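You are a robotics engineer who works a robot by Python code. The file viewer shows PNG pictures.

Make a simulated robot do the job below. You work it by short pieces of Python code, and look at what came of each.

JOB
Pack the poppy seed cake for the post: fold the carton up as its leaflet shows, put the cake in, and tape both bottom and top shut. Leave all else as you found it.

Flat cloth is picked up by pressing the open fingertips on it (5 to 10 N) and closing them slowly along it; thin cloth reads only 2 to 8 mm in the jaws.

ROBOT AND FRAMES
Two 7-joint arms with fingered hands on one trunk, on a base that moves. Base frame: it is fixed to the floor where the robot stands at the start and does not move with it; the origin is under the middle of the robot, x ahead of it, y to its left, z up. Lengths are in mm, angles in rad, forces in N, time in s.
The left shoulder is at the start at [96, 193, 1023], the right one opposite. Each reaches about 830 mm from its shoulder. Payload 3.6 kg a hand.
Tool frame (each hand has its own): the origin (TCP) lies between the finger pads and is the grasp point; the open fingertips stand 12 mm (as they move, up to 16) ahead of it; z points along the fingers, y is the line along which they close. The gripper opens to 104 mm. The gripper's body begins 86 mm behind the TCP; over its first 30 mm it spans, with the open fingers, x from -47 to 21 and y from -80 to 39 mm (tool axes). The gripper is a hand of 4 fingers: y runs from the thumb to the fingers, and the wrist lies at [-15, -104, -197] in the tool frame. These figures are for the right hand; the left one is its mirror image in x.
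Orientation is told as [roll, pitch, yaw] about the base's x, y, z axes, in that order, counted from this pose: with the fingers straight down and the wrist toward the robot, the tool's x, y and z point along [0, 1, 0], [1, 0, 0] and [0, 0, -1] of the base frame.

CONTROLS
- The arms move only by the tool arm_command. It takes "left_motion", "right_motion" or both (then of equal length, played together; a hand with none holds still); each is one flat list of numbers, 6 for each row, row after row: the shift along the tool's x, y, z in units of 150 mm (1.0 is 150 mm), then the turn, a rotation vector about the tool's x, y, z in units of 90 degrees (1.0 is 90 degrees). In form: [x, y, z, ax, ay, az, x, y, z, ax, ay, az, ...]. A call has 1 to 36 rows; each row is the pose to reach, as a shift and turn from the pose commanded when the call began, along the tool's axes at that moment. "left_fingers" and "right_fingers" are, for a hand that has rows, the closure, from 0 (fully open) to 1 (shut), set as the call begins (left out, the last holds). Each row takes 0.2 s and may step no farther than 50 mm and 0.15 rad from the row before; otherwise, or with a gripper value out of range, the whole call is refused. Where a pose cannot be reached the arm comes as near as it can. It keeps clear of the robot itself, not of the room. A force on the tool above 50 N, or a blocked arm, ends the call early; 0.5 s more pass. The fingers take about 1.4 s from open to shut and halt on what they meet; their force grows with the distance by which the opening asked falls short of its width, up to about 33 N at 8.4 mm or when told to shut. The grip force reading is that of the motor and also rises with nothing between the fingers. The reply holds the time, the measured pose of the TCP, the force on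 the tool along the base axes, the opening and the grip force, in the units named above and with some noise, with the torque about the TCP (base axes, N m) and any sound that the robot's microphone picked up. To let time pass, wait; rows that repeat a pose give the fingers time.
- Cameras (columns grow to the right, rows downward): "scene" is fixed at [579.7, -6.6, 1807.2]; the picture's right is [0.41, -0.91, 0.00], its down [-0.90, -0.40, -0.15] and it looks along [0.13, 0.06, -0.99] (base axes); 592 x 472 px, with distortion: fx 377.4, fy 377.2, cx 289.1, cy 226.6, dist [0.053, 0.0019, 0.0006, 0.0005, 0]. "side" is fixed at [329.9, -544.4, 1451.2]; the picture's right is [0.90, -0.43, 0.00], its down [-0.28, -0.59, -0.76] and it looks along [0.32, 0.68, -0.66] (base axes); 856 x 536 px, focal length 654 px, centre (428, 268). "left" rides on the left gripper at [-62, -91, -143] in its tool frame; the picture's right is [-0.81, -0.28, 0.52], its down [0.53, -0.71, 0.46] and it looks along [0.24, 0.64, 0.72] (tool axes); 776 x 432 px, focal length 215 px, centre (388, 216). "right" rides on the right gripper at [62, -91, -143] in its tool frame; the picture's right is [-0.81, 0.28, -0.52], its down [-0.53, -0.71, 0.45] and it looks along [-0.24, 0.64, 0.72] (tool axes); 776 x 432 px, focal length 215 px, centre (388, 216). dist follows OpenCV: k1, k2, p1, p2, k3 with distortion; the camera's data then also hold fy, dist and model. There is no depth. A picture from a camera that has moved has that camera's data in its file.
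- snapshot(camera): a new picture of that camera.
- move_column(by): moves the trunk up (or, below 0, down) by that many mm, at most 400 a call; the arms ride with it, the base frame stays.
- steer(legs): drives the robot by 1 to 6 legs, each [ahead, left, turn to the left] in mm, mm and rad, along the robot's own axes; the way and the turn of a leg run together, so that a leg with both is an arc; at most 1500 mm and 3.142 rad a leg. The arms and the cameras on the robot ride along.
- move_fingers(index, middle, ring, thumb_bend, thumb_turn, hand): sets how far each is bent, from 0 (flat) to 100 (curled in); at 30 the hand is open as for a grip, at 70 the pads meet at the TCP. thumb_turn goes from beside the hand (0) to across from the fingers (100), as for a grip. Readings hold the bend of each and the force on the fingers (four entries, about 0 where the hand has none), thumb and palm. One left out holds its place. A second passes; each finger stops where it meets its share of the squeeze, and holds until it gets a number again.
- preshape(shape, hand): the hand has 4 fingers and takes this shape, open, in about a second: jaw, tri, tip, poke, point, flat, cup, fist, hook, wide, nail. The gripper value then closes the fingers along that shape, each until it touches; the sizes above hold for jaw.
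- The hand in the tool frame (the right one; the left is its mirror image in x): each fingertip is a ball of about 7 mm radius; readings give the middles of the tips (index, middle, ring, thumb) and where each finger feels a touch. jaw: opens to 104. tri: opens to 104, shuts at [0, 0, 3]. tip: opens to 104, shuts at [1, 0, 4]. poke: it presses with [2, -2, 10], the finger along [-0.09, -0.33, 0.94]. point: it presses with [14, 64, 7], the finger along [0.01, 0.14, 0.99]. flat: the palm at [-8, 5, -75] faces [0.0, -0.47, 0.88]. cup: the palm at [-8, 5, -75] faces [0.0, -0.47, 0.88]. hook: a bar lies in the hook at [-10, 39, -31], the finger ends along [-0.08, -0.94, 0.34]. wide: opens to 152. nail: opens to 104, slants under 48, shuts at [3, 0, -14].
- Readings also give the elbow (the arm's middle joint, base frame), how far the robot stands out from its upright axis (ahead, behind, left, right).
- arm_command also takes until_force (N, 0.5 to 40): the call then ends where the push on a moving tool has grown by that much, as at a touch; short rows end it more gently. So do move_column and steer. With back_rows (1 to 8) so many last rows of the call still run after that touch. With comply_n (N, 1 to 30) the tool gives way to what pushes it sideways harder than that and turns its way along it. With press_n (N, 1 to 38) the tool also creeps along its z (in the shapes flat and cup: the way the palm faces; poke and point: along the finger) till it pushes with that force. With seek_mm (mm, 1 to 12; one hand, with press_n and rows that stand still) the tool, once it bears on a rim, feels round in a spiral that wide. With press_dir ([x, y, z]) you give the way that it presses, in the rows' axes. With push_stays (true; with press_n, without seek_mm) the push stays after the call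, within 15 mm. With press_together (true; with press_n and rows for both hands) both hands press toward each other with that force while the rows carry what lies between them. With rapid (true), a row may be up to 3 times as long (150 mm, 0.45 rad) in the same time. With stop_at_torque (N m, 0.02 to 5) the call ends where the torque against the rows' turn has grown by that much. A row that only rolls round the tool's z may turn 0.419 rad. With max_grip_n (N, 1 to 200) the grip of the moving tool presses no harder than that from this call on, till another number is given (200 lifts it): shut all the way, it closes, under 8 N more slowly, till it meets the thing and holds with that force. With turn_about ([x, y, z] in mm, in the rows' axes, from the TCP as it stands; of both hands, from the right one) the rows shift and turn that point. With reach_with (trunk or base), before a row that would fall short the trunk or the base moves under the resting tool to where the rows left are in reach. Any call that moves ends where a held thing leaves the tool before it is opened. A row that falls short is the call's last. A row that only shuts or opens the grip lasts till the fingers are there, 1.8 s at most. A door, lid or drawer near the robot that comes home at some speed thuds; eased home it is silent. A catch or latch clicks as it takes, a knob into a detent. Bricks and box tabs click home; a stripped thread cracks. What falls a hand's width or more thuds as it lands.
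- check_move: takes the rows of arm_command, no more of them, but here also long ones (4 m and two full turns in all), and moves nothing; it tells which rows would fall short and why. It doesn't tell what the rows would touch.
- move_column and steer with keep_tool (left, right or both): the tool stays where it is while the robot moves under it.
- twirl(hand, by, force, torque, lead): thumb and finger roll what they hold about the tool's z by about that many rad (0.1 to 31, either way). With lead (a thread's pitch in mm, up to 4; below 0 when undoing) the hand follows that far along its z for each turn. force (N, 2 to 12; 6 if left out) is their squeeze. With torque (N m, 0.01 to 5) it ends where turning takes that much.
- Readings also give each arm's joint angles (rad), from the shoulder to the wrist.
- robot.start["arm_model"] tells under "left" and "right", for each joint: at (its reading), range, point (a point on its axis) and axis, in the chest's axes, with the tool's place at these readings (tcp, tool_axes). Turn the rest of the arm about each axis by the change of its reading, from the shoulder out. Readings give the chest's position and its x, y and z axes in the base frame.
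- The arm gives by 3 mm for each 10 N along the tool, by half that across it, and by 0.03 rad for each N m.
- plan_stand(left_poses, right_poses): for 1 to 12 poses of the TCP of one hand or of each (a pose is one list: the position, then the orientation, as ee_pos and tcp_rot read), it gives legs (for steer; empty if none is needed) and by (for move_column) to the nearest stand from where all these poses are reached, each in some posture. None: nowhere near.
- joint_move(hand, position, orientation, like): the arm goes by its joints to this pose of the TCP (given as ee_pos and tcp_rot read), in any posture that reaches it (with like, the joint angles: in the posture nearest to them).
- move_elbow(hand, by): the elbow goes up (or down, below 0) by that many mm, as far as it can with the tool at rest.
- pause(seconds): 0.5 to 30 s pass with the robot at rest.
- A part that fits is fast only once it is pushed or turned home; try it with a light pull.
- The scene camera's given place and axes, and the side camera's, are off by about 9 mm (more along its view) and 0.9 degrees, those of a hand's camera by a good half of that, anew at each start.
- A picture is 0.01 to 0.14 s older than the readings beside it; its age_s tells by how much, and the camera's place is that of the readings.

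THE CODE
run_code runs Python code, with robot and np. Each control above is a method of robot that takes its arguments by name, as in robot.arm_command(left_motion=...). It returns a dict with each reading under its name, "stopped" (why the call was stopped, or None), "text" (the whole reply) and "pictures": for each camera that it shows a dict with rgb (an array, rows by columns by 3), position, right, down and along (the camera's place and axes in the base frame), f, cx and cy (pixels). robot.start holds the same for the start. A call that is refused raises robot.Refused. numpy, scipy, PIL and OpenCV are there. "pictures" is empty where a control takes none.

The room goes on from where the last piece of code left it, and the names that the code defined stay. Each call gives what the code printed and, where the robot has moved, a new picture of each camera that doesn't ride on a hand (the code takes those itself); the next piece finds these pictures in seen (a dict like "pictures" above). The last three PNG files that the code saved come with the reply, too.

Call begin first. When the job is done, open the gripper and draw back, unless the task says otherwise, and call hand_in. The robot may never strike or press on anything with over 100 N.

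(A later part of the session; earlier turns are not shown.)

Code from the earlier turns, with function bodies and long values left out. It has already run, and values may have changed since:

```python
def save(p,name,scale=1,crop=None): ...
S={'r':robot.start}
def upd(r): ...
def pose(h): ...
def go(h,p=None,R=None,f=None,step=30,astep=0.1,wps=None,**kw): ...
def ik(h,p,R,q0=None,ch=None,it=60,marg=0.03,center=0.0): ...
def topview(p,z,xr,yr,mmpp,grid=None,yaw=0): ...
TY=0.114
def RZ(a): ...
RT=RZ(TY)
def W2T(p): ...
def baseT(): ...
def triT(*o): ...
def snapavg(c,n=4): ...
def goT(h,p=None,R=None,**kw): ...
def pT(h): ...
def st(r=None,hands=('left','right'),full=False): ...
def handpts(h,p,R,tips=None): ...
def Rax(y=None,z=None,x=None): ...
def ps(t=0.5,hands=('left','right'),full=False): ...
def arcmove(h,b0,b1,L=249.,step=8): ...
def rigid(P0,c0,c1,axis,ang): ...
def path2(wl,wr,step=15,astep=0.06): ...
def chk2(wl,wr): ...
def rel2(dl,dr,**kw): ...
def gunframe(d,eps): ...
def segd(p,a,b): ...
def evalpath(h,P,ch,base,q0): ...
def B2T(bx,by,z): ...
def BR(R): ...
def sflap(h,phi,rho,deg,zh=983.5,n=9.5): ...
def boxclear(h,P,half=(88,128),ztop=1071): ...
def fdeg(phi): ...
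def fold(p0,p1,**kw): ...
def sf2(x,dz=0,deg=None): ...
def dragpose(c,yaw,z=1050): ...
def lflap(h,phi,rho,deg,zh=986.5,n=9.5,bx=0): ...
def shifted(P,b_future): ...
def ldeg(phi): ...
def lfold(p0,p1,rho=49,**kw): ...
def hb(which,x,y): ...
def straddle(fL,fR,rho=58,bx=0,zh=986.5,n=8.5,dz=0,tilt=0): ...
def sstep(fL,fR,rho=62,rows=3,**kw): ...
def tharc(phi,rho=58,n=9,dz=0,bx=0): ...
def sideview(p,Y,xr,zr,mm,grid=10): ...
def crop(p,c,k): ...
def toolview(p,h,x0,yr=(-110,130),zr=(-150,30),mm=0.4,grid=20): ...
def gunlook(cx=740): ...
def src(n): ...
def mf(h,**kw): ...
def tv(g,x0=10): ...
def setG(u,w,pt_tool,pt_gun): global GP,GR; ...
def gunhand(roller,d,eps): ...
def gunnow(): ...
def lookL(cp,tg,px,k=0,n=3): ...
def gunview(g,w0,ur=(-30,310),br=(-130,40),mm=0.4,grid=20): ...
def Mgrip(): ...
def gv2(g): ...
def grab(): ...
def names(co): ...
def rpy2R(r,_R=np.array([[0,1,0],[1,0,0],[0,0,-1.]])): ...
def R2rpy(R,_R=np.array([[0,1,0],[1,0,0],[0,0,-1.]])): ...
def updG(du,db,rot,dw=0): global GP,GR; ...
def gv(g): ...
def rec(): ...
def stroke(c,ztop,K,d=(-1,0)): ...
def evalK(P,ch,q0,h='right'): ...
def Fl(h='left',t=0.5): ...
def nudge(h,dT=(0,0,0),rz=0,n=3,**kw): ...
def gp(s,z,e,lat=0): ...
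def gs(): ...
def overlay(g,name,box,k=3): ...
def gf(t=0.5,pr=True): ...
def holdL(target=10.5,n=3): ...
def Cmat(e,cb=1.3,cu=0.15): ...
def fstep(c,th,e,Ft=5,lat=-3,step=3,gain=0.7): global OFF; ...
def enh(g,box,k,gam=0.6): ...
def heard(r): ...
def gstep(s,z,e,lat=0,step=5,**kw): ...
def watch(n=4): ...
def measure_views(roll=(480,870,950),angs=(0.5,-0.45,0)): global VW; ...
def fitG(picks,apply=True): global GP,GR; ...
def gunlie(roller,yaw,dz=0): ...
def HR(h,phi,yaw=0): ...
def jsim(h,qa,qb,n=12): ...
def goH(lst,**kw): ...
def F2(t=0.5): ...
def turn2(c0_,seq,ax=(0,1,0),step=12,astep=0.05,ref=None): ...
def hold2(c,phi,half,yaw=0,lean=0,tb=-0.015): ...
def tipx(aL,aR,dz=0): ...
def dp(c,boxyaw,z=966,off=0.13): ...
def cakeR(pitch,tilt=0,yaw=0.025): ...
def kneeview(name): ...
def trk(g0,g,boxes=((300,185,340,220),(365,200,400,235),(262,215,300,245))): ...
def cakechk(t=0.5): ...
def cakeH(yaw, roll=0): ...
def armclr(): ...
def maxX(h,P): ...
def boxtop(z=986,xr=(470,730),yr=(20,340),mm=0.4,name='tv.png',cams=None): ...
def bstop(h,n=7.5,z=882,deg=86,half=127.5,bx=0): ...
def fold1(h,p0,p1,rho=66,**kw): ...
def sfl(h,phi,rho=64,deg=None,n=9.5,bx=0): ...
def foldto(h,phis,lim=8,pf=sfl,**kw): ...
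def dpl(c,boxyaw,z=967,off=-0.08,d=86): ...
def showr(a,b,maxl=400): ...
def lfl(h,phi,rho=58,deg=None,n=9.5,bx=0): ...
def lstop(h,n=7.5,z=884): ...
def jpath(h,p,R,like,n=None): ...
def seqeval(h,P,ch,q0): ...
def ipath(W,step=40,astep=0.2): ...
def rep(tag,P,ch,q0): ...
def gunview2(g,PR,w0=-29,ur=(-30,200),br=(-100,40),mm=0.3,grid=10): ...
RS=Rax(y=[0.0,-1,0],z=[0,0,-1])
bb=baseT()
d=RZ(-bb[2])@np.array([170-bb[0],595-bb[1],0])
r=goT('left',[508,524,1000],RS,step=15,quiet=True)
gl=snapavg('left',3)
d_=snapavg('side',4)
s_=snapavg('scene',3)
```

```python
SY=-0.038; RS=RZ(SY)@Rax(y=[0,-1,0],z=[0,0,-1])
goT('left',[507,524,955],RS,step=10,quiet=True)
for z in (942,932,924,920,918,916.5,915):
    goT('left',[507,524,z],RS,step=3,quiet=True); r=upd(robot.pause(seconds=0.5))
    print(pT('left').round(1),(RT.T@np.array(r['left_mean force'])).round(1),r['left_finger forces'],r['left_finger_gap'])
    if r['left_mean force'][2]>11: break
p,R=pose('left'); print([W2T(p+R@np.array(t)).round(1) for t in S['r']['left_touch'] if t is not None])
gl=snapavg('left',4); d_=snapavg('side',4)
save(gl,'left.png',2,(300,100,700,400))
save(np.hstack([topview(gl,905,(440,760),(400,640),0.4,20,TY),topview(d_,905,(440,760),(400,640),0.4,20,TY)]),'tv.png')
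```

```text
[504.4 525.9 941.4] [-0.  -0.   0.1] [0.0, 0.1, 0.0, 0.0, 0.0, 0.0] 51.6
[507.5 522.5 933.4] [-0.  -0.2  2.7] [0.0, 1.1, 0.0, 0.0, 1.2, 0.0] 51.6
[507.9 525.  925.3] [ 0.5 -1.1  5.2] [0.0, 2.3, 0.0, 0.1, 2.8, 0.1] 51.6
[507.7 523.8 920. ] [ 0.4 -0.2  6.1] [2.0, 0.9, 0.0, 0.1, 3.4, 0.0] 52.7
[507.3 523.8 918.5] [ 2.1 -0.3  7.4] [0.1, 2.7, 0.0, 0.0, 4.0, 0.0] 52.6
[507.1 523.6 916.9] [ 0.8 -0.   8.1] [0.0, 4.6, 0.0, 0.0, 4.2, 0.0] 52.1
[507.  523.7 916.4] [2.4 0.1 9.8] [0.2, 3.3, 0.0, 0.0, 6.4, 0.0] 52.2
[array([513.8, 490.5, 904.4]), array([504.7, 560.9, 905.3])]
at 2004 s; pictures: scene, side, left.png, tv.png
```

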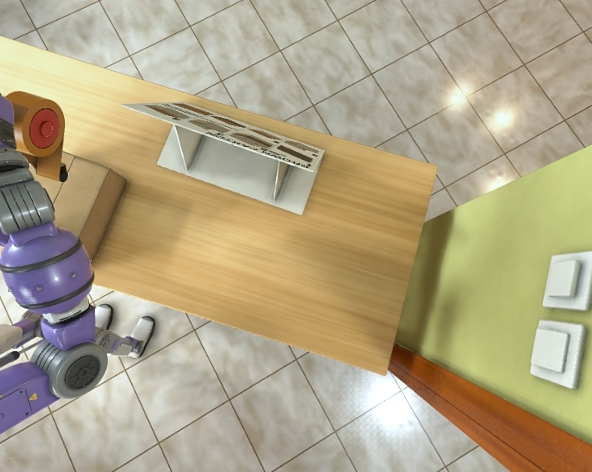

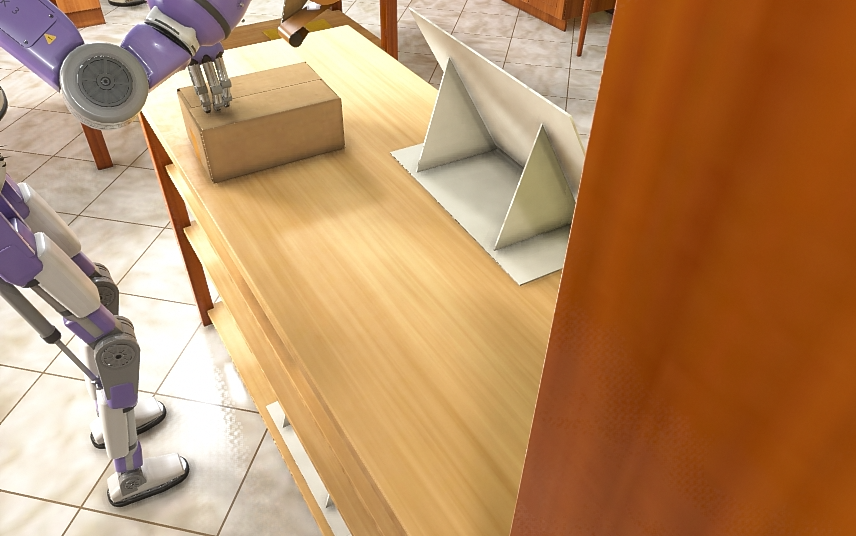

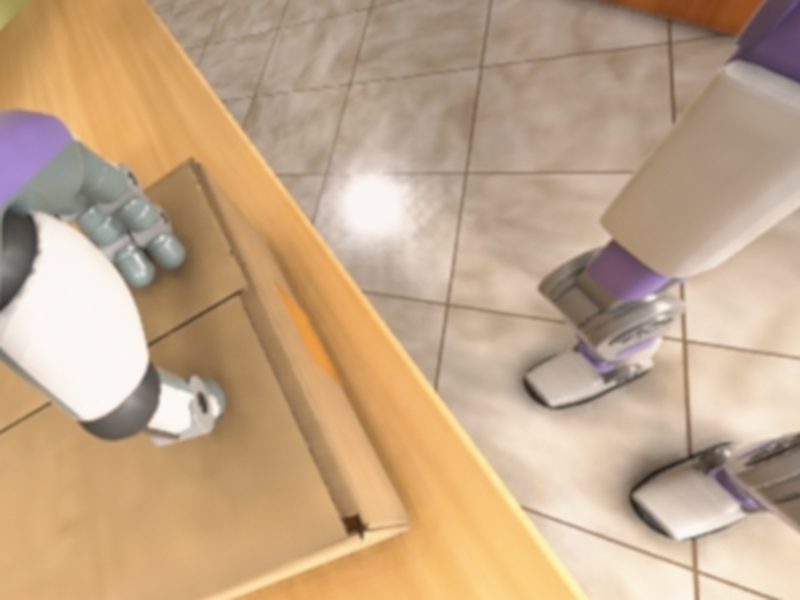

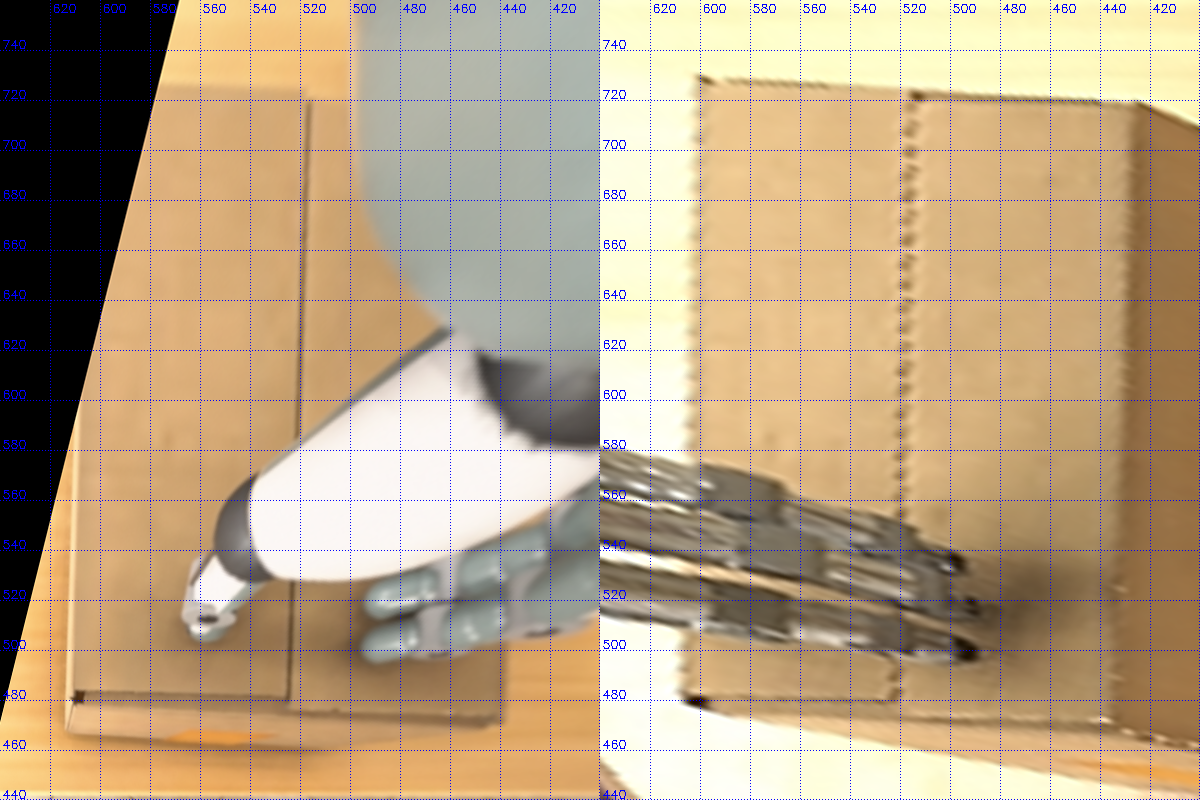

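```python
SY=-0.033; SD=np.array([-np.cos(SY),-np.sin(SY)]); SC=np.array([599.3,520.3]); ZT=905.0
LC=triT((s_,121.5,104),(d_,410,8)); print('leaflet top-left corner',LC)
LC=LC[0]; LB=np.array([930.,367,800])
edge=np.array([LC+(LB-LC)*t for t in np.linspace(0,1,20)]+[LC+np.array([0,-y,0]) for y in range(0,200,10)])
q=None
for K in [(-165,90,100),(-160,10,100),(-160,-48,103),(-140,-48,103)]:
    p,R=gp(*K); q,e,a,pts=ik('right',p,R,q,center=0.3)
    hp=[(W2T(x),r_) for x,r_ in handpts('right',p,R)]; w=W2T(pts[5]); el=W2T(pts[3]); dd=(el-w)/np.linalg.norm(el-w); hp+=[(w+dd*105,60)]
    print(K,round(e,1),q.round(2),'wr',w.round(),'leaflet clr',round(min(np.linalg.norm(edge-x,axis=1).min()-r_ for x,r_ in hp)),'left clr',round(min(np.linalg.norm(W2T(b)-x)-r1-r_ for x,r_ in hp for b,r1 in handpts('left',*pose('left')))))
go('right',wps=[gp(-162,100,100),gp(-162,10,100)],astep=0.05,step=15,quiet=True); gf(); st(None,['right'],True)
gl=snapavg('left',4); d_=snapavg('side',4); s_=snapavg('scene',4)
save(np.hstack([overlay(d_,'',(240,0,400,140),5),overlay(s_,'',(20,80,160,220),5)]),'a.png')
save(overlay(gl,'',(200,200,460,432),3),'left.png')
```

```text
leaflet top-left corner (array([ 829.5,  362.2, 1064.5]), [1.0, 1.0])
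(-165, 90, 100) 0.0 [ 1.01  0.27 -0.43  1.14  1.42 -0.61  0.83] wr [ 703.  399. 1214.] leaflet clr 137 left clr 153
(-160, 10, 100) 0.0 [ 0.9   0.19 -0.33  1.02  1.57 -0.61  0.49] wr [ 698.  399. 1134.] leaflet clr 91 left clr 105
(-160, -48, 103) 0.0 [ 0.94  0.07 -0.16  0.71  1.63 -0.69  0.17] wr [ 709.  398. 1079.] leaflet clr 64 left clr 80
(-140, -48, 103) 0.0 [ 0.84  0.12 -0.23  0.91  1.6  -0.65  0.32] wr [ 689.  399. 1079.] leaflet clr 82 left clr 71
s,lat,z,e [-160.3   -1.4   10.3  100. ] Fgun(d,l,z) [-0.2 -0.6  0.3] FL [ 2.3 -0.5  9.4] g 78.1 []
t 2008.1  baseT [171.56 593.84   0.01] trunk [-536.0, 0.0]
  R pT [ 837.8  572.5 1137.7] rpyT [ 1.568  0.107 -0.185] F [ 0.1 -0.6 -3.9] M [0.22 0.01 0.01] gap 36.8 g 78.1 ff [23.3, 18.4, 34.4, 0.1, 36.4, 44.8]
     q [0.895, 0.173, -0.302, 1.018, 1.536, -0.618, 0.487] elbowT [ 411.  360. 1111.] tips [[4.5, -11.5, -45.3], [-9.2, -13.8, -54.3], [-21.4, -13.8, -53.4], [33.9, 25.6, -24.1]] [93.0, 98.0, 95.0, 98.0, 80.0]
   left_touch : [None, [9.4, 31.6, 12.0], None, [-3.8, -38.1, 12.4]]
   right_touch : [[11.1, 22.1, -68.9], [-9.5, 15.6, -41.1], [-21.9, -6.8, -45.2], [22.6, -3.6, -44.1]]
   stops so far : 5
at 2008 s; pictures: scene, side, a.png, left.png
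```

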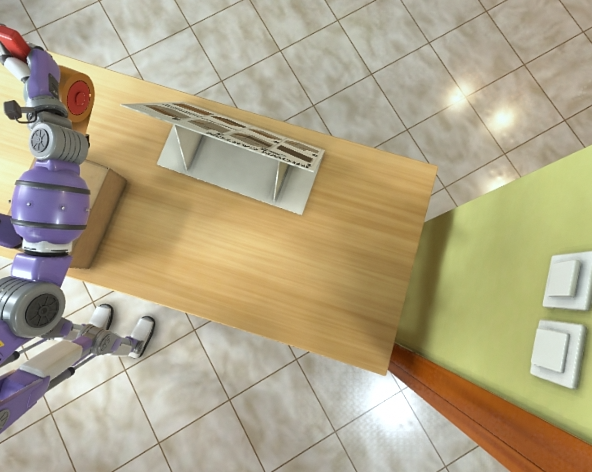

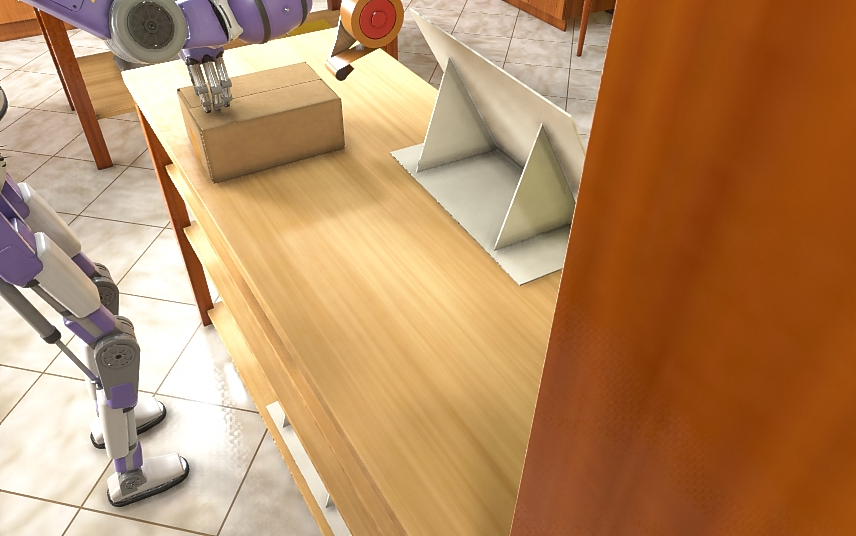

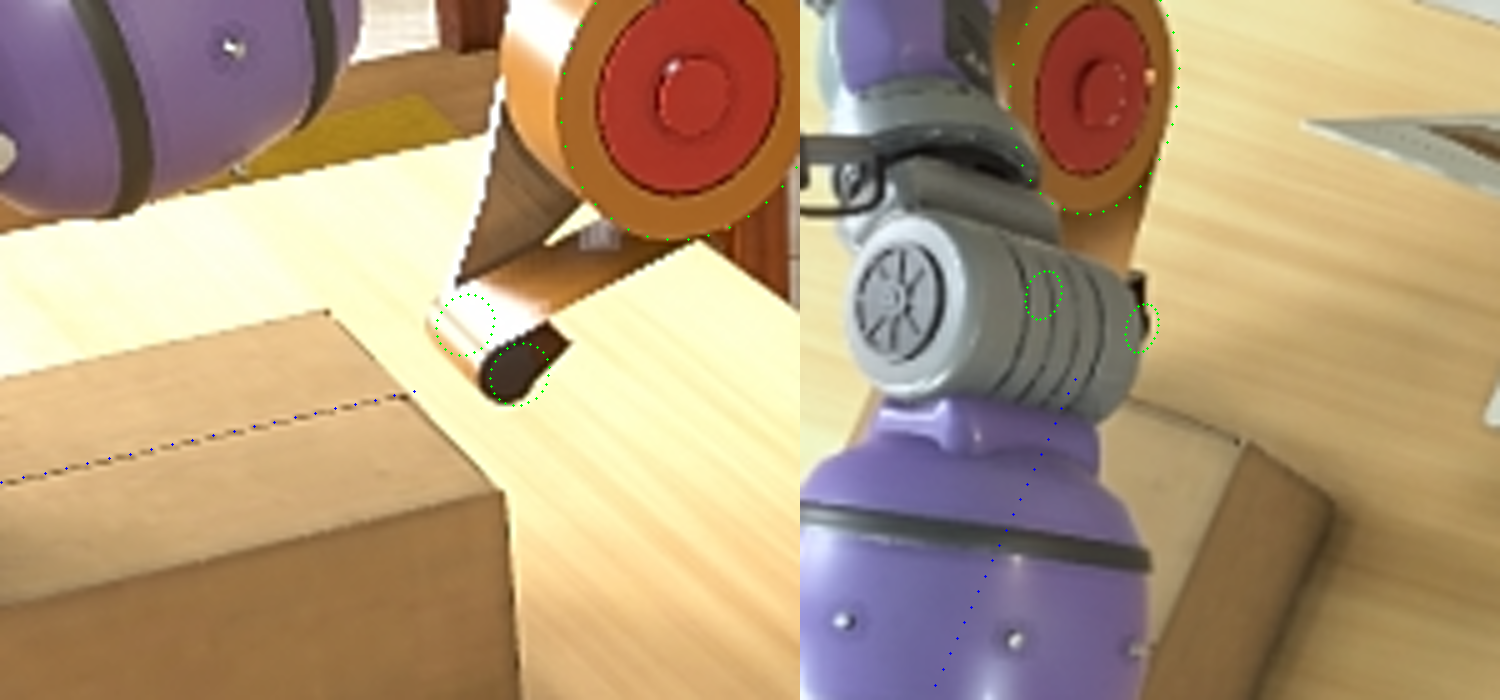

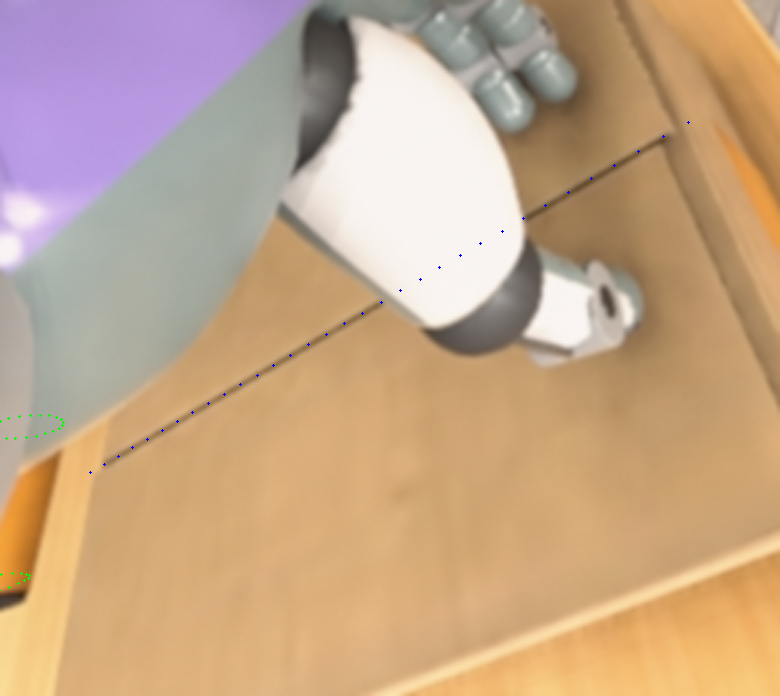

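```python
LAT=-2.5
holdL(11.5)
gstep(-162,-47,103,lat=LAT,step=10)
for s in (-150,-145,-142,-140,-138,-136,-134):
    f=gstep(s,-47,103,lat=LAT,step=2)
    if f[0]<-3.6: break
print(heard(S['r'])); d_=snapavg('side',4); save(overlay(d_,'',(240,20,420,180),5),'a.png')
```

```text
l [506.9 523.3 917. ] F [ 1.5 -0.9 10.8] M [ 0.23 -0.01 -0.02] [0.0, 2.7, 0.0, 0.1, 8.7, 0.1]
s,lat,z,e [-163.    -1.8  -46.   102.9] Fgun(d,l,z) [-0.  -0.4 -0.1] FL [ 1.1  0.  12. ] g 78.6 []
s,lat,z,e [-151.7   -3.4  -49.3  102.9] Fgun(d,l,z) [-0.1  0.3  0.2] FL [ 0.8  0.9 12.1] g 79.0 []
s,lat,z,e [-142.8   -1.5  -45.8  103.1] Fgun(d,l,z) [-0.3 -0.   0.2] FL [ 0.4  0.7 12.9] g 78.2 []
s,lat,z,e [-143.4   -1.2  -47.5  103.1] Fgun(d,l,z) [-0.7 -0.2  0. ] FL [ 0.7  0.8 12.8] g 77.9 []
s,lat,z,e [-139.7   -4.5  -46.   102.8] Fgun(d,l,z) [-1.7 -0.  -0. ] FL [ 0.7  0.8 12.7] g 78.3 []
s,lat,z,e [-140.3   -1.9  -47.6  102.5] Fgun(d,l,z) [-2.2 -0.2 -0.1] FL [-0.2  1.  13. ] g 78.9 []
s,lat,z,e [-137.2   -2.3  -47.1  102.7] Fgun(d,l,z) [-3.4  0.7  0.6] FL [-0.6  1.2 12.9] g 79.8 []
  -> None ['heard: rip']
s,lat,z,e [-135.3   -2.   -46.4  102.5] Fgun(d,l,z) [-3.8 -0.3  0.2] FL [ 0.3  1.  12.5] g 80.4 []
[]
at 2023 s; pictures: scene, side, a.png
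```

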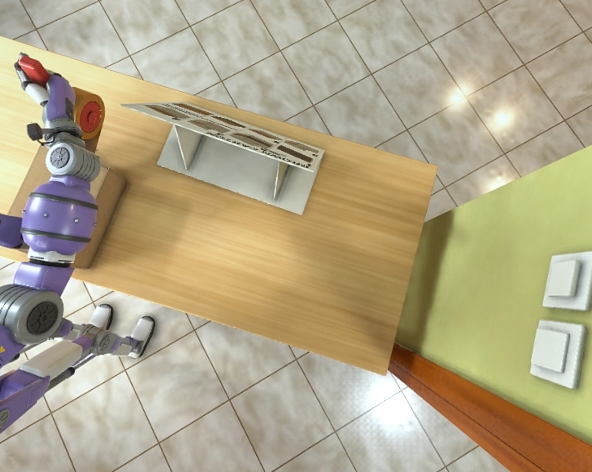

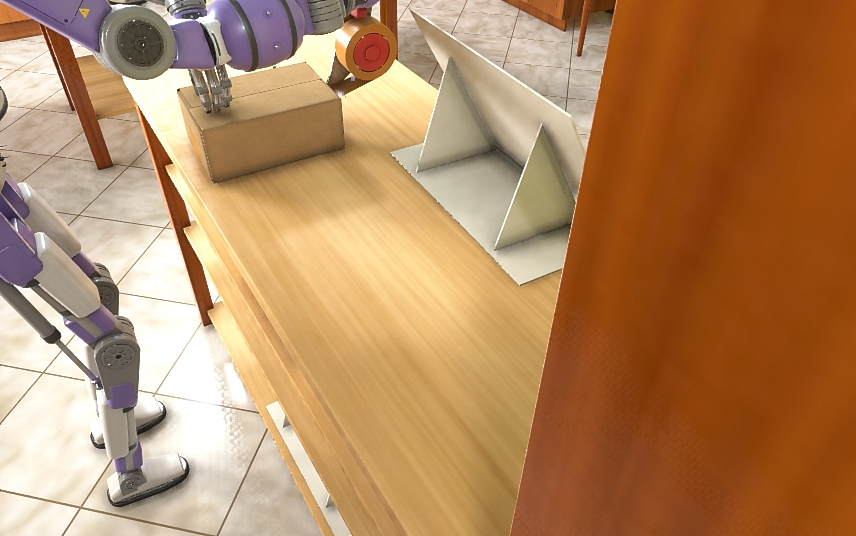

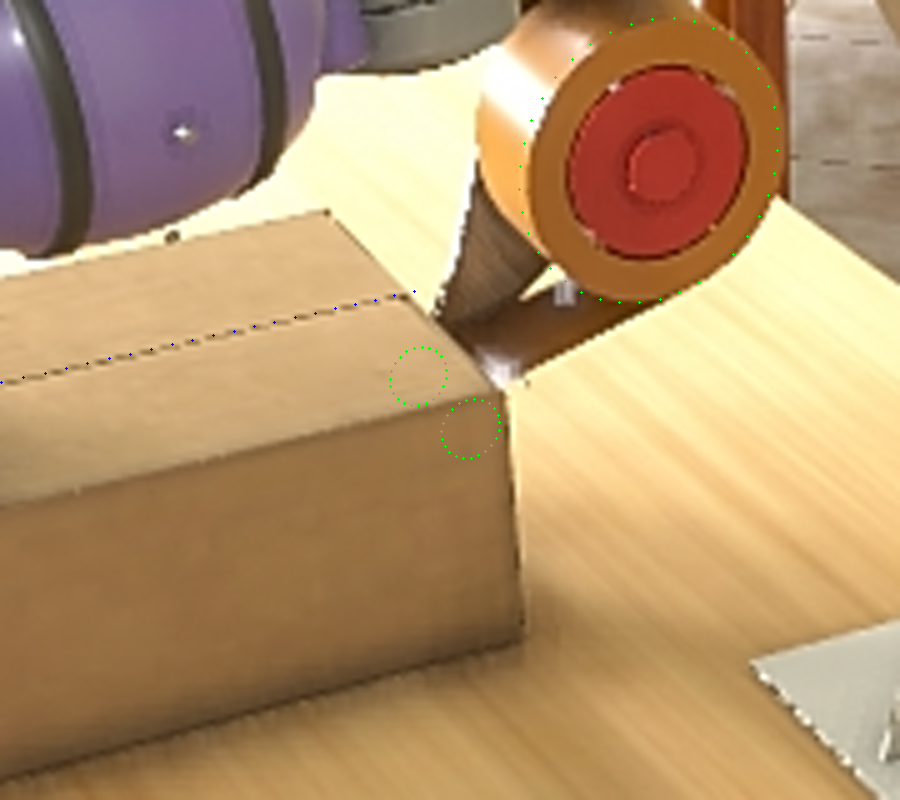

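```python
OFF=np.array([2.0,1.5])
ok=True
for z,e in ((-38,103),(-28,102.5),(-18,102),(-9,101),(-3,100)):
    f=fstep((-141,z),-90,e,4.3,lat=LAT,step=2.5); print('     OFF',OFF.round(1))
    if np.linalg.norm(f)>9: ok=False; break
Cf=np.array([-127.5,-1.5])
if ok:
    for th,e in ((-75,99),(-60,98),(-45,97),(-30,96),(-15,95),(0,94)):
        f=fstep(Cf+13.5*np.array([np.sin(np.radians(th)),np.cos(np.radians(th))]),th,e,5,lat=LAT,step=1.5); print('     OFF',OFF.round(1))
        if np.linalg.norm(f)>11: ok=False; break
d_=snapavg('side',4); save(overlay(d_,'',(220,0,420,160),5),'a.png')
gl=snapavg('left',4); save(gl,'left.png',3,(160,240,420,432))
```

```text
s,lat,z,e [-134.1   -2.9  -36.   103.1] Fgun(d,l,z) [-4.1  0.1 -0.4] FL [ 0.1  1.4 12.6] g 81.7 ['heard: rip']
     OFF [2.1 1.5]
s,lat,z,e [-133.    -1.8  -25.   102.4] Fgun(d,l,z) [-4.9 -0.8  0. ] FL [ 0.2  0.2 13. ] g 82.1 []
     OFF [1.6 1.5]
s,lat,z,e [-134.1   -1.9  -15.5  102.2] Fgun(d,l,z) [-3.8 -0.1 -0.1] FL [-0.   0.1 12.3] g 81.8 []
     OFF [2.  1.5]
  -> None ['heard: rip']
s,lat,z,e [-134.7   -3.1   -8.3  101.1] Fgun(d,l,z) [-4.2  0.1 -0.5] FL [ 0.7 -0.1 12.3] g 81.9 []
     OFF [1.8 1.5]
s,lat,z,e [-133.    -3.7    1.3   99.7] Fgun(d,l,z) [-3.7  0.1  0.6] FL [-0.  -0.  12.5] g 82.5 []
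     OFF [2.7 1.5]
  -> None ['heard: rip']
s,lat,z,e [-130.8   -4.2    6.1   99.3] Fgun(d,l,z) [-4.1 -0.1  3.2] FL [-0.6 -0.4 12.5] g 82.3 []
     OFF [3.  1.4]
s,lat,z,e [-132.2   -1.4    8.9   98.4] Fgun(d,l,z) [-3.6  0.1  5.6] FL [ 1.  -0.3 11.7] g 81.0 []
     OFF [1.9 2.1]
s,lat,z,e [-128.8   -1.5    8.6   97.1] Fgun(d,l,z) [-3.5 -0.1  2.2] FL [ 0.4 -0.3 11.7] g 82.3 []
     OFF [2.9 1.1]
s,lat,z,e [-128.5   -2.5    9.2   95.9] Fgun(d,l,z) [-3.  -0.2  2.5] FL [-0.2 -0.5 12.1] g 81.5 []
     OFF [3.4 0.2]
s,lat,z,e [-125.4   -3.2   11.7   95.1] Fgun(d,l,z) [-3.1 -0.   3.3] FL [ 0.7 -0.2 11.6] g 81.4 []
     OFF [3.4 0. ]
s,lat,z,e [-126.4   -1.1   11.1   94. ] Fgun(d,l,z) [-3.2 -0.1  3.4] FL [ 0.3  0.2 12.6] g 82.1 []
     OFF [ 3.4 -0.5]
at 2044 s; pictures: scene, side, a.png, left.png
```

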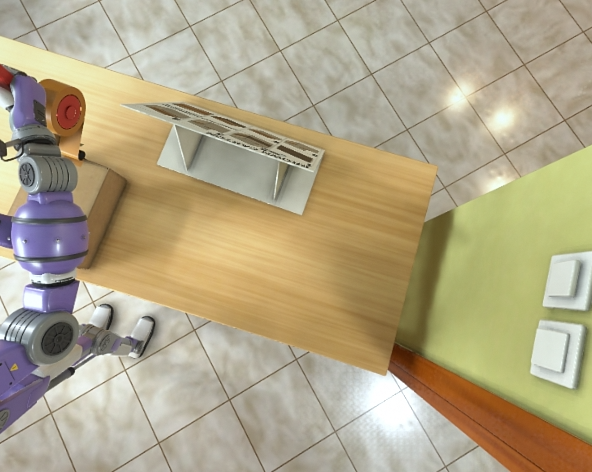

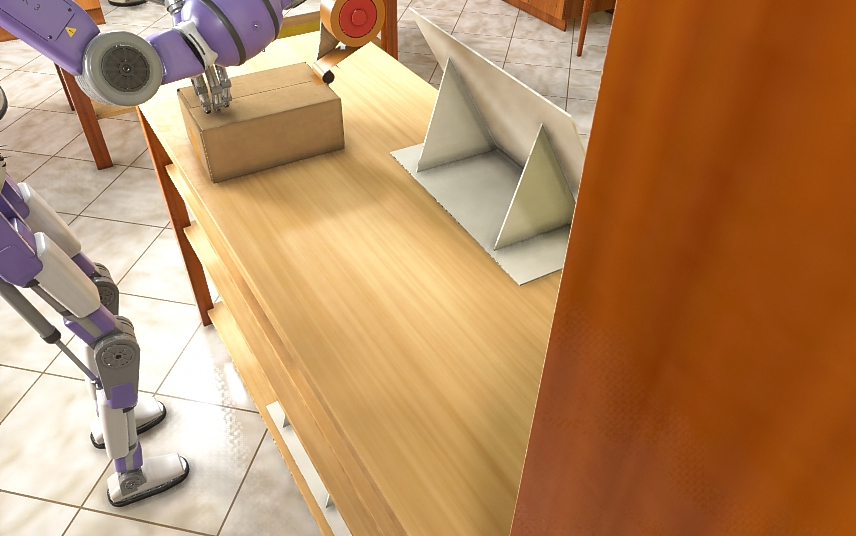

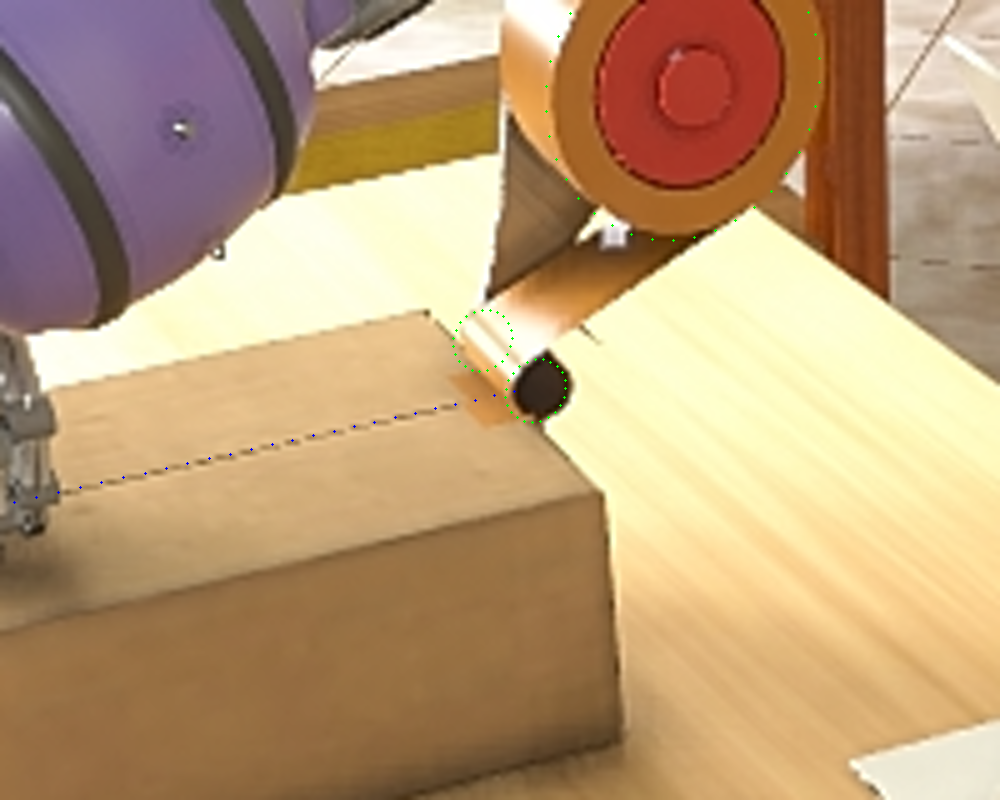

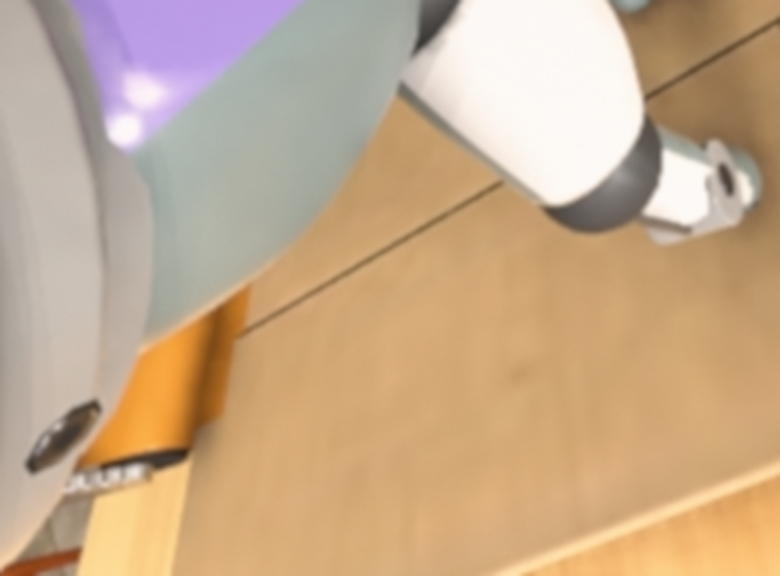

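```python
zc=12.5
for s,e in ((-121,94),(-115,93),(-108,93),(-98,92),(-86,91),(-72,90),(-56,90),(-40,90),(-22,90)):
    f=gstep(s,zc,e,lat=LAT,step=3)
    zc=0.5*(zc+gs()[2])+np.clip((f[2]-6.3)*0.3,-1.2,1.2)
    if np.linalg.norm(f)>13: break
d_=snapavg('side',4); save(overlay(d_,'',(170,0,370,160),5),'a.png')
gl=snapavg('left',4); save(gl,'left.png',3,(160,200,460,432))
```

```text
s,lat,z,e [-116.7   -5.    13.8   95.2] Fgun(d,l,z) [-0.4  0.4  3.3] FL [ 1.2  0.1 12. ] g 82.7 []
s,lat,z,e [-114.6   -3.5   12.5   93.1] Fgun(d,l,z) [-0.5  0.3  7.2] FL [ 0.3 -0.5 11.4] g 82.8 []
  -> None ['heard: rip']
s,lat,z,e [-106.2   -3.2   12.3   92.8] Fgun(d,l,z) [-1.   0.1  8.2] FL [ 0.9  0.1 12.2] g 82.7 []
s,lat,z,e [-99.   -4.1  13.4  92.2] Fgun(d,l,z) [-0.7  0.1  7.4] FL [ 1.3 -0.4 11.4] g 83.1 []
  -> None ['heard: rip']
s,lat,z,e [-85.2   0.1  12.9  91. ] Fgun(d,l,z) [-0.6 -0.1  6.2] FL [ 0.1 -0.  11.9] g 82.7 []
s,lat,z,e [-71.7  -1.9  13.6  90. ] Fgun(d,l,z) [-0.6  0.2  5.9] FL [ 0.6 -1.  11.2] g 82.6 []
  -> None ['heard: rip']
s,lat,z,e [-55.9  -3.5  12.8  90. ] Fgun(d,l,z) [-0.7 -0.1  5.1] FL [ 0.3 -0.6 11.7] g 82.6 []
  -> None ['heard: rip']
s,lat,z,e [-41.2  -2.8  12.1  89.9] Fgun(d,l,z) [-1.3  0.1  7.6] FL [ 0.9 -0.6 11.7] g 82.3 []
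  -> None ['heard: rip']
s,lat,z,e [-22.3  -2.6  13.   90.1] Fgun(d,l,z) [-0.6  0.3  7.6] FL [ 0.5  0.1 11.8] g 82.8 []
at 2061 s; pictures: scene, side, a.png, left.png
```

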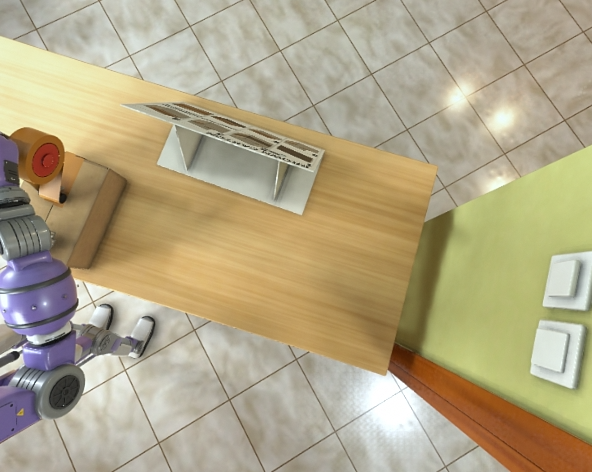

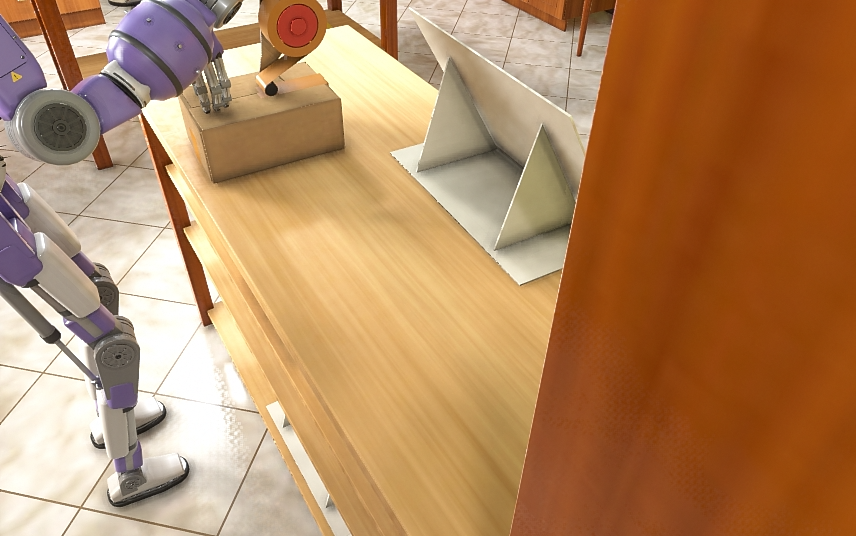

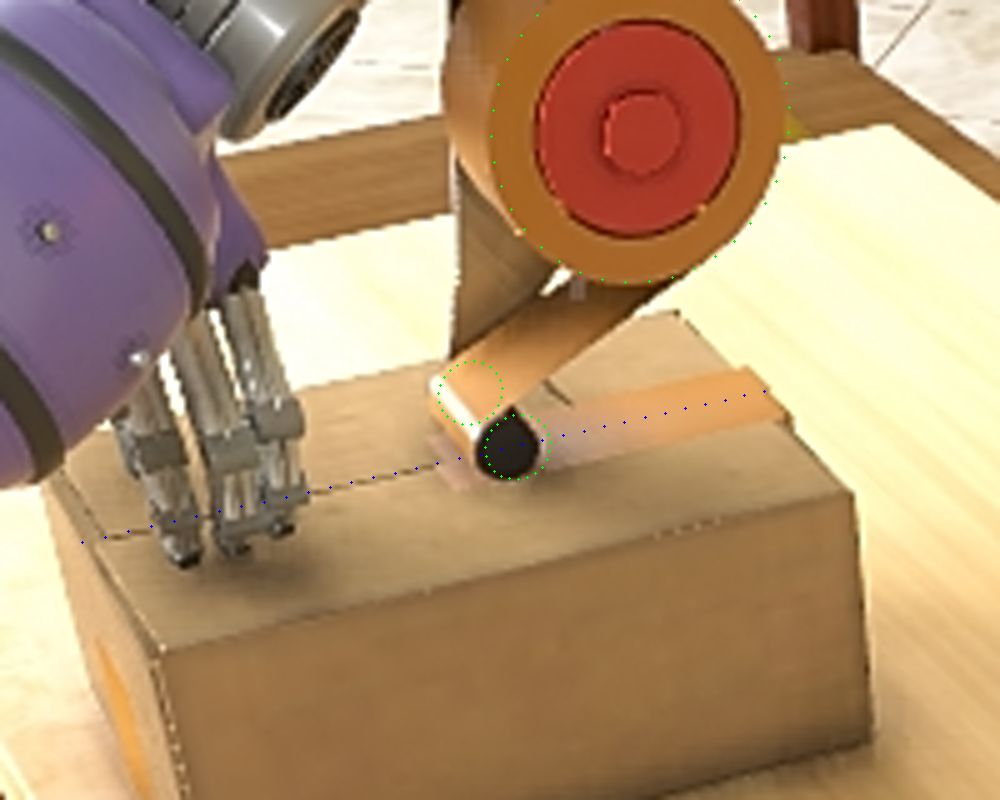

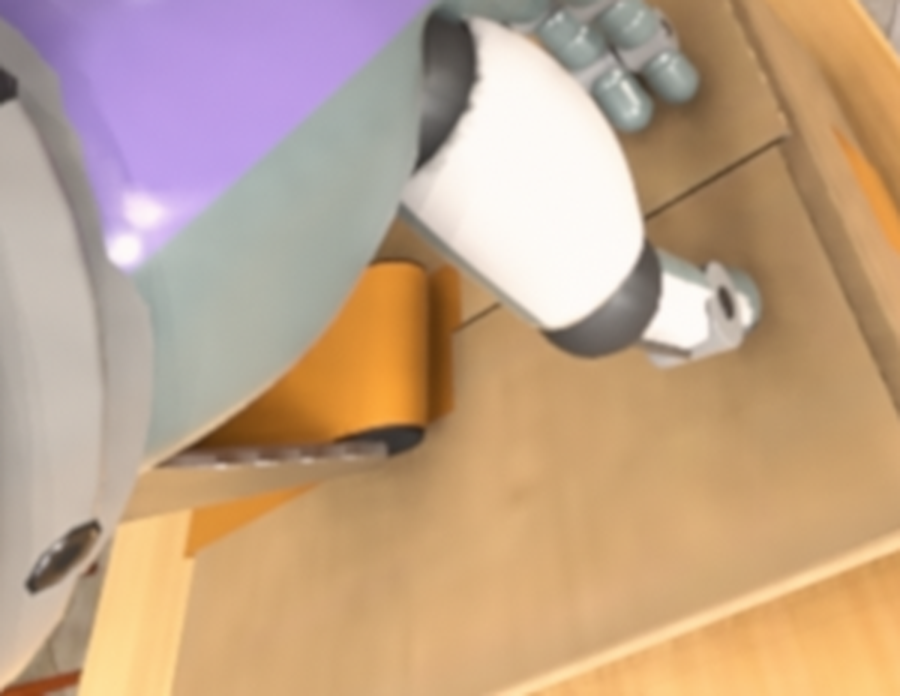

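```python
nudge('left',(0,0,8),n=4); gf()
goT('left',[505,526,950],RS,step=8,quiet=True)
goT('left',[520,650,970],RS,step=15,quiet=True); gf()
r=upd(robot.steer(legs=[[-75.,0.,0.]],keep_tool='right')); print(r['stopped'],baseT()); f=gf()
if not r['stopped'] and np.linalg.norm(f)<14:
    r=upd(robot.steer(legs=[[-75.,0.,0.]],keep_tool='right')); print(r['stopped'],baseT()); f=gf()
st(None,('left','right'),True)
d_=snapavg('side',4); save(overlay(d_,'',(150,0,370,200),4.5),'a.png')
gl=snapavg('left',4); save(gl,'left.png',1.5)
```

```text
s,lat,z,e [-22.8  -2.7  13.1  90.1] Fgun(d,l,z) [-0.5 -0.2  7.2] FL [ 0.  -0.1  0.2] g 83.2 []
s,lat,z,e [-22.3  -2.9  12.7  90.2] Fgun(d,l,z) [-0.8 -0.1  8.2] FL [ 0.3  0.  -0.3] g 83.0 []
stopped in leg 1: the robot was blocked (no touch is felt but through what it carries); the commanded pose is now the measured one [171.465 593.85    0.007]
s,lat,z,e [-19.4  -2.4  13.5  91. ] Fgun(d,l,z) [-0.4 -0.4  0.5] FL [-0.1 -0.5 -0.2] g 82.4 []
t 2071.3  baseT [171.47 593.85   0.01] trunk [-536.0, 0.0]
  L pT [512.2 581.2 959.3] rpyT [ 0.006 -0.002 -1.61 ] F [-0.1 -0.5 -0.2] M [-0.01  0.01  0.03] gap 51.6 g 0.1 ff [0.1, 0.1, 0.0, 0.1, 0.1, 0.1]
     q [1.04, 0.595, -1.276, 1.869, 1.335, -1.049, -0.511] elbowT [ 395.  940. 1157.] tips [[-6.5, 32.8, 3.7], [10.5, 32.7, 4.3], [26.9, 33.2, 0.2], [0.4, -34.2, 3.1]] [50.0, 50.0, 50.0, 50.0, 100.0]
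  R pT [ 661.1  576.1 1150.4] rpyT [ 1.597 -0.047 -0.183] F [ 0.4 -0.4 -3.7] M [ 0.28  0.07 -0.01] gap 36.6 g 82.4 ff [24.4, 18.2, 36.9, 0.0, 37.5, 48.7]
     q [0.332, 0.332, -0.26, 1.906, 1.19, -0.515, 0.855] elbowT [ 266.  310. 1029.] tips [[4.5, -11.5, -45.3], [-9.4, -13.9, -54.0], [-21.5, -13.0, -52.9], [34.0, 26.0, -25.4]] [92.0, 98.0, 95.0, 98.0, 80.0]
   right_touch : [[11.3, 22.5, -68.8], [-10.3, 16.5, -40.8], [-21.8, -6.9, -44.7], [22.8, -2.7, -43.9]]
   stops so far : 6
at 2071 s; pictures: scene, side, a.png, left.png
```

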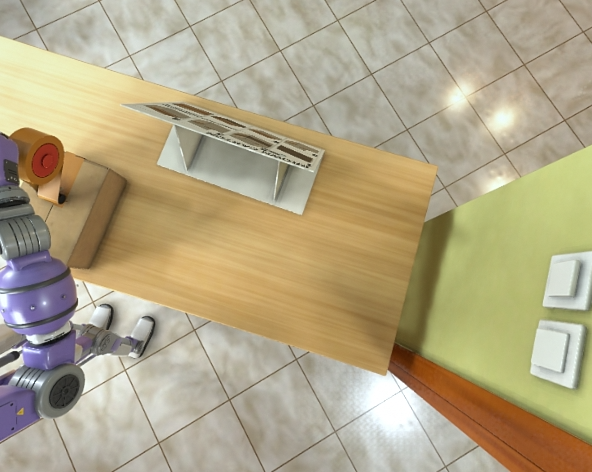

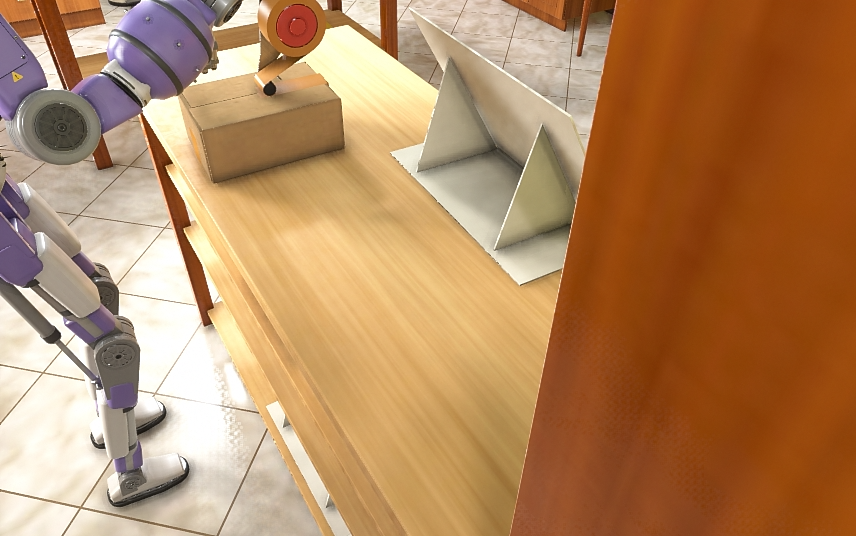

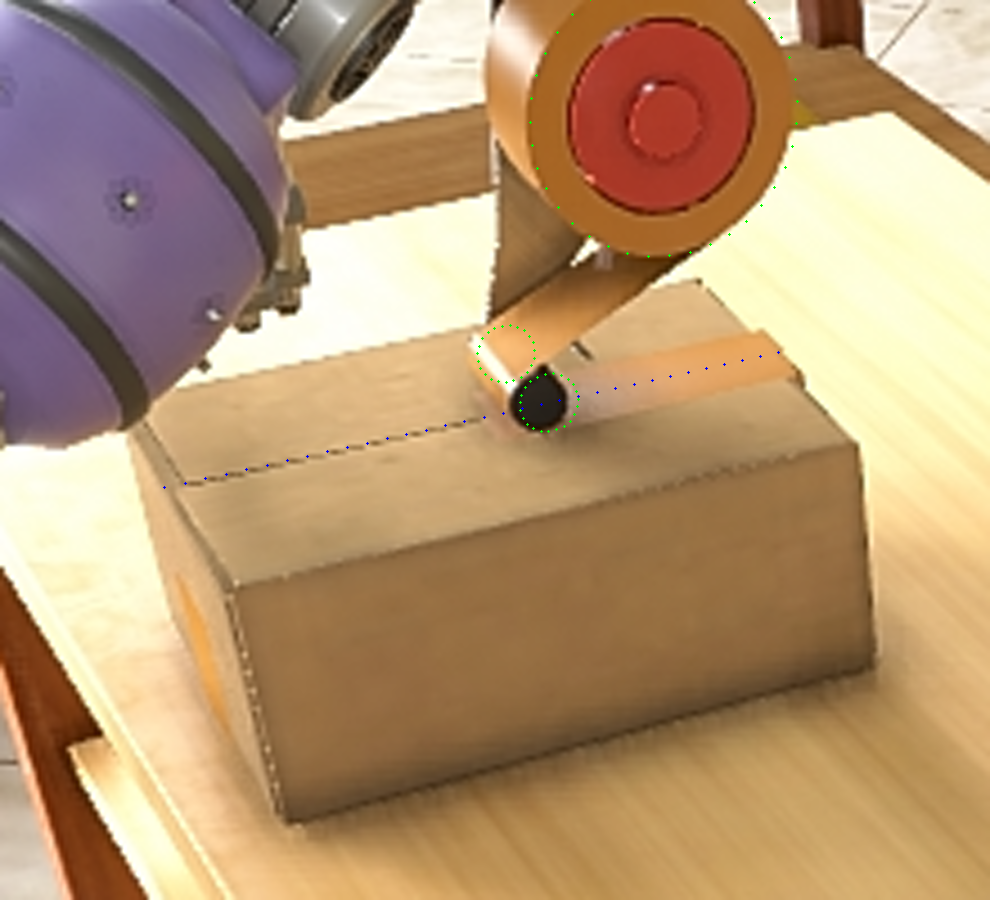

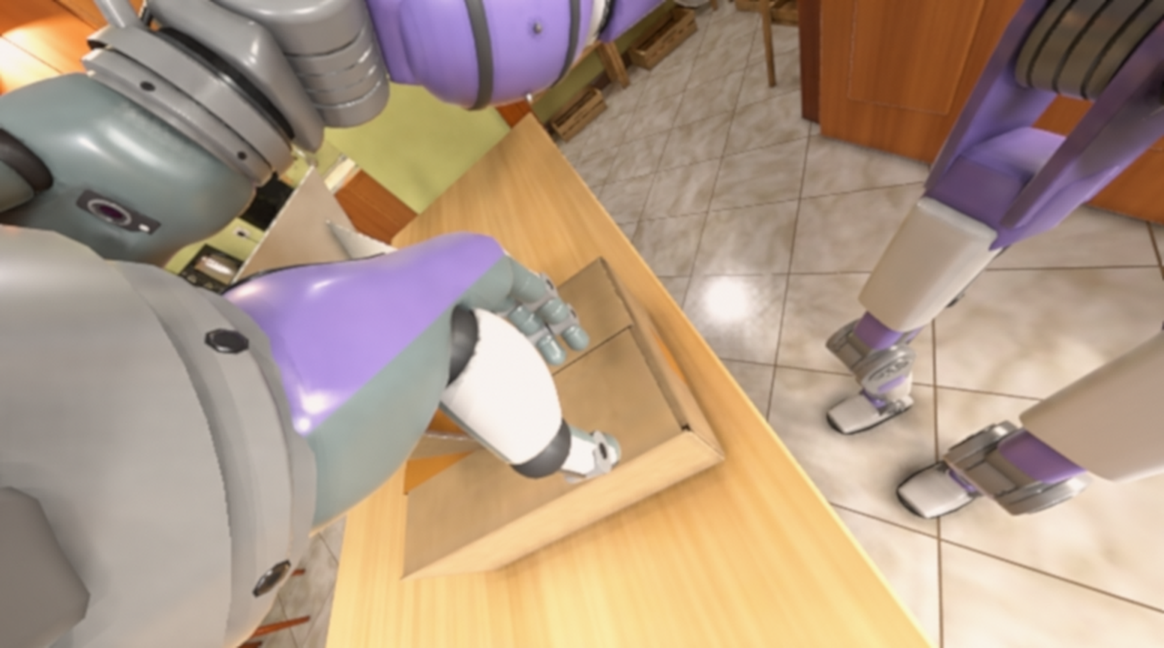

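```python
r=goT('left',[520,660,975],RS,step=15,quiet=True); print(r['stopped'],pT('left').round())
watch(1)
mf('right',thumb_bend=96,thumb_turn=72); watch(4); gf()
d_=snapavg('side',4); save(overlay(d_,'',(150,0,370,200),4.5),'a.png')
```

```text
None [522. 661. 977.]
   82.7 [24.4, 18.3, 36.9, 0.0, 37.4, 48.7] [92.0, 98.0, 95.0, 98.0, 80.0]
bend [93.0, 98.0, 95.0, 92.0, 63.0] ff [20.3, 16.3, 39.5, 0.1, 16.9, 40.8] tips [[4.6, -13.0, -45.0], [-9.4, -13.9, -54.0], [-20.8, -14.7, -54.3], [42.2, 21.9, -23.8]] F [-0.1 -1.1 -4.2] M [0.23, 0.11, 0.0] [[10.7, 21.8, -67.2], [-9.8, 15.6, -40.8], [-21.5, -7.5, -45.0], [33.2, -2.7, -44.3]]
   85.5 [25.9, 16.4, 41.4, 0.1, 31.7, 54.0] [93.0, 98.0, 95.0, 91.0, 58.0]
   84.9 [25.7, 16.4, 41.2, 0.0, 31.9, 53.9] [93.0, 98.0, 95.0, 91.0, 59.0]
   83.8 [25.0, 16.3, 40.5, 0.0, 31.4, 52.9] [93.0, 98.0, 95.0, 91.0, 60.0]
   81.5 [24.6, 16.4, 39.9, 0.0, 31.0, 51.7] [93.0, 98.0, 95.0, 91.0, 61.0]
s,lat,z,e [-19.3  -3.   17.   90.7] Fgun(d,l,z) [-0.  -0.3 -0.1] FL [-0.1  0.1 -0.1] g 80.2 []
at 2078 s; pictures: scene, side, a.png
```

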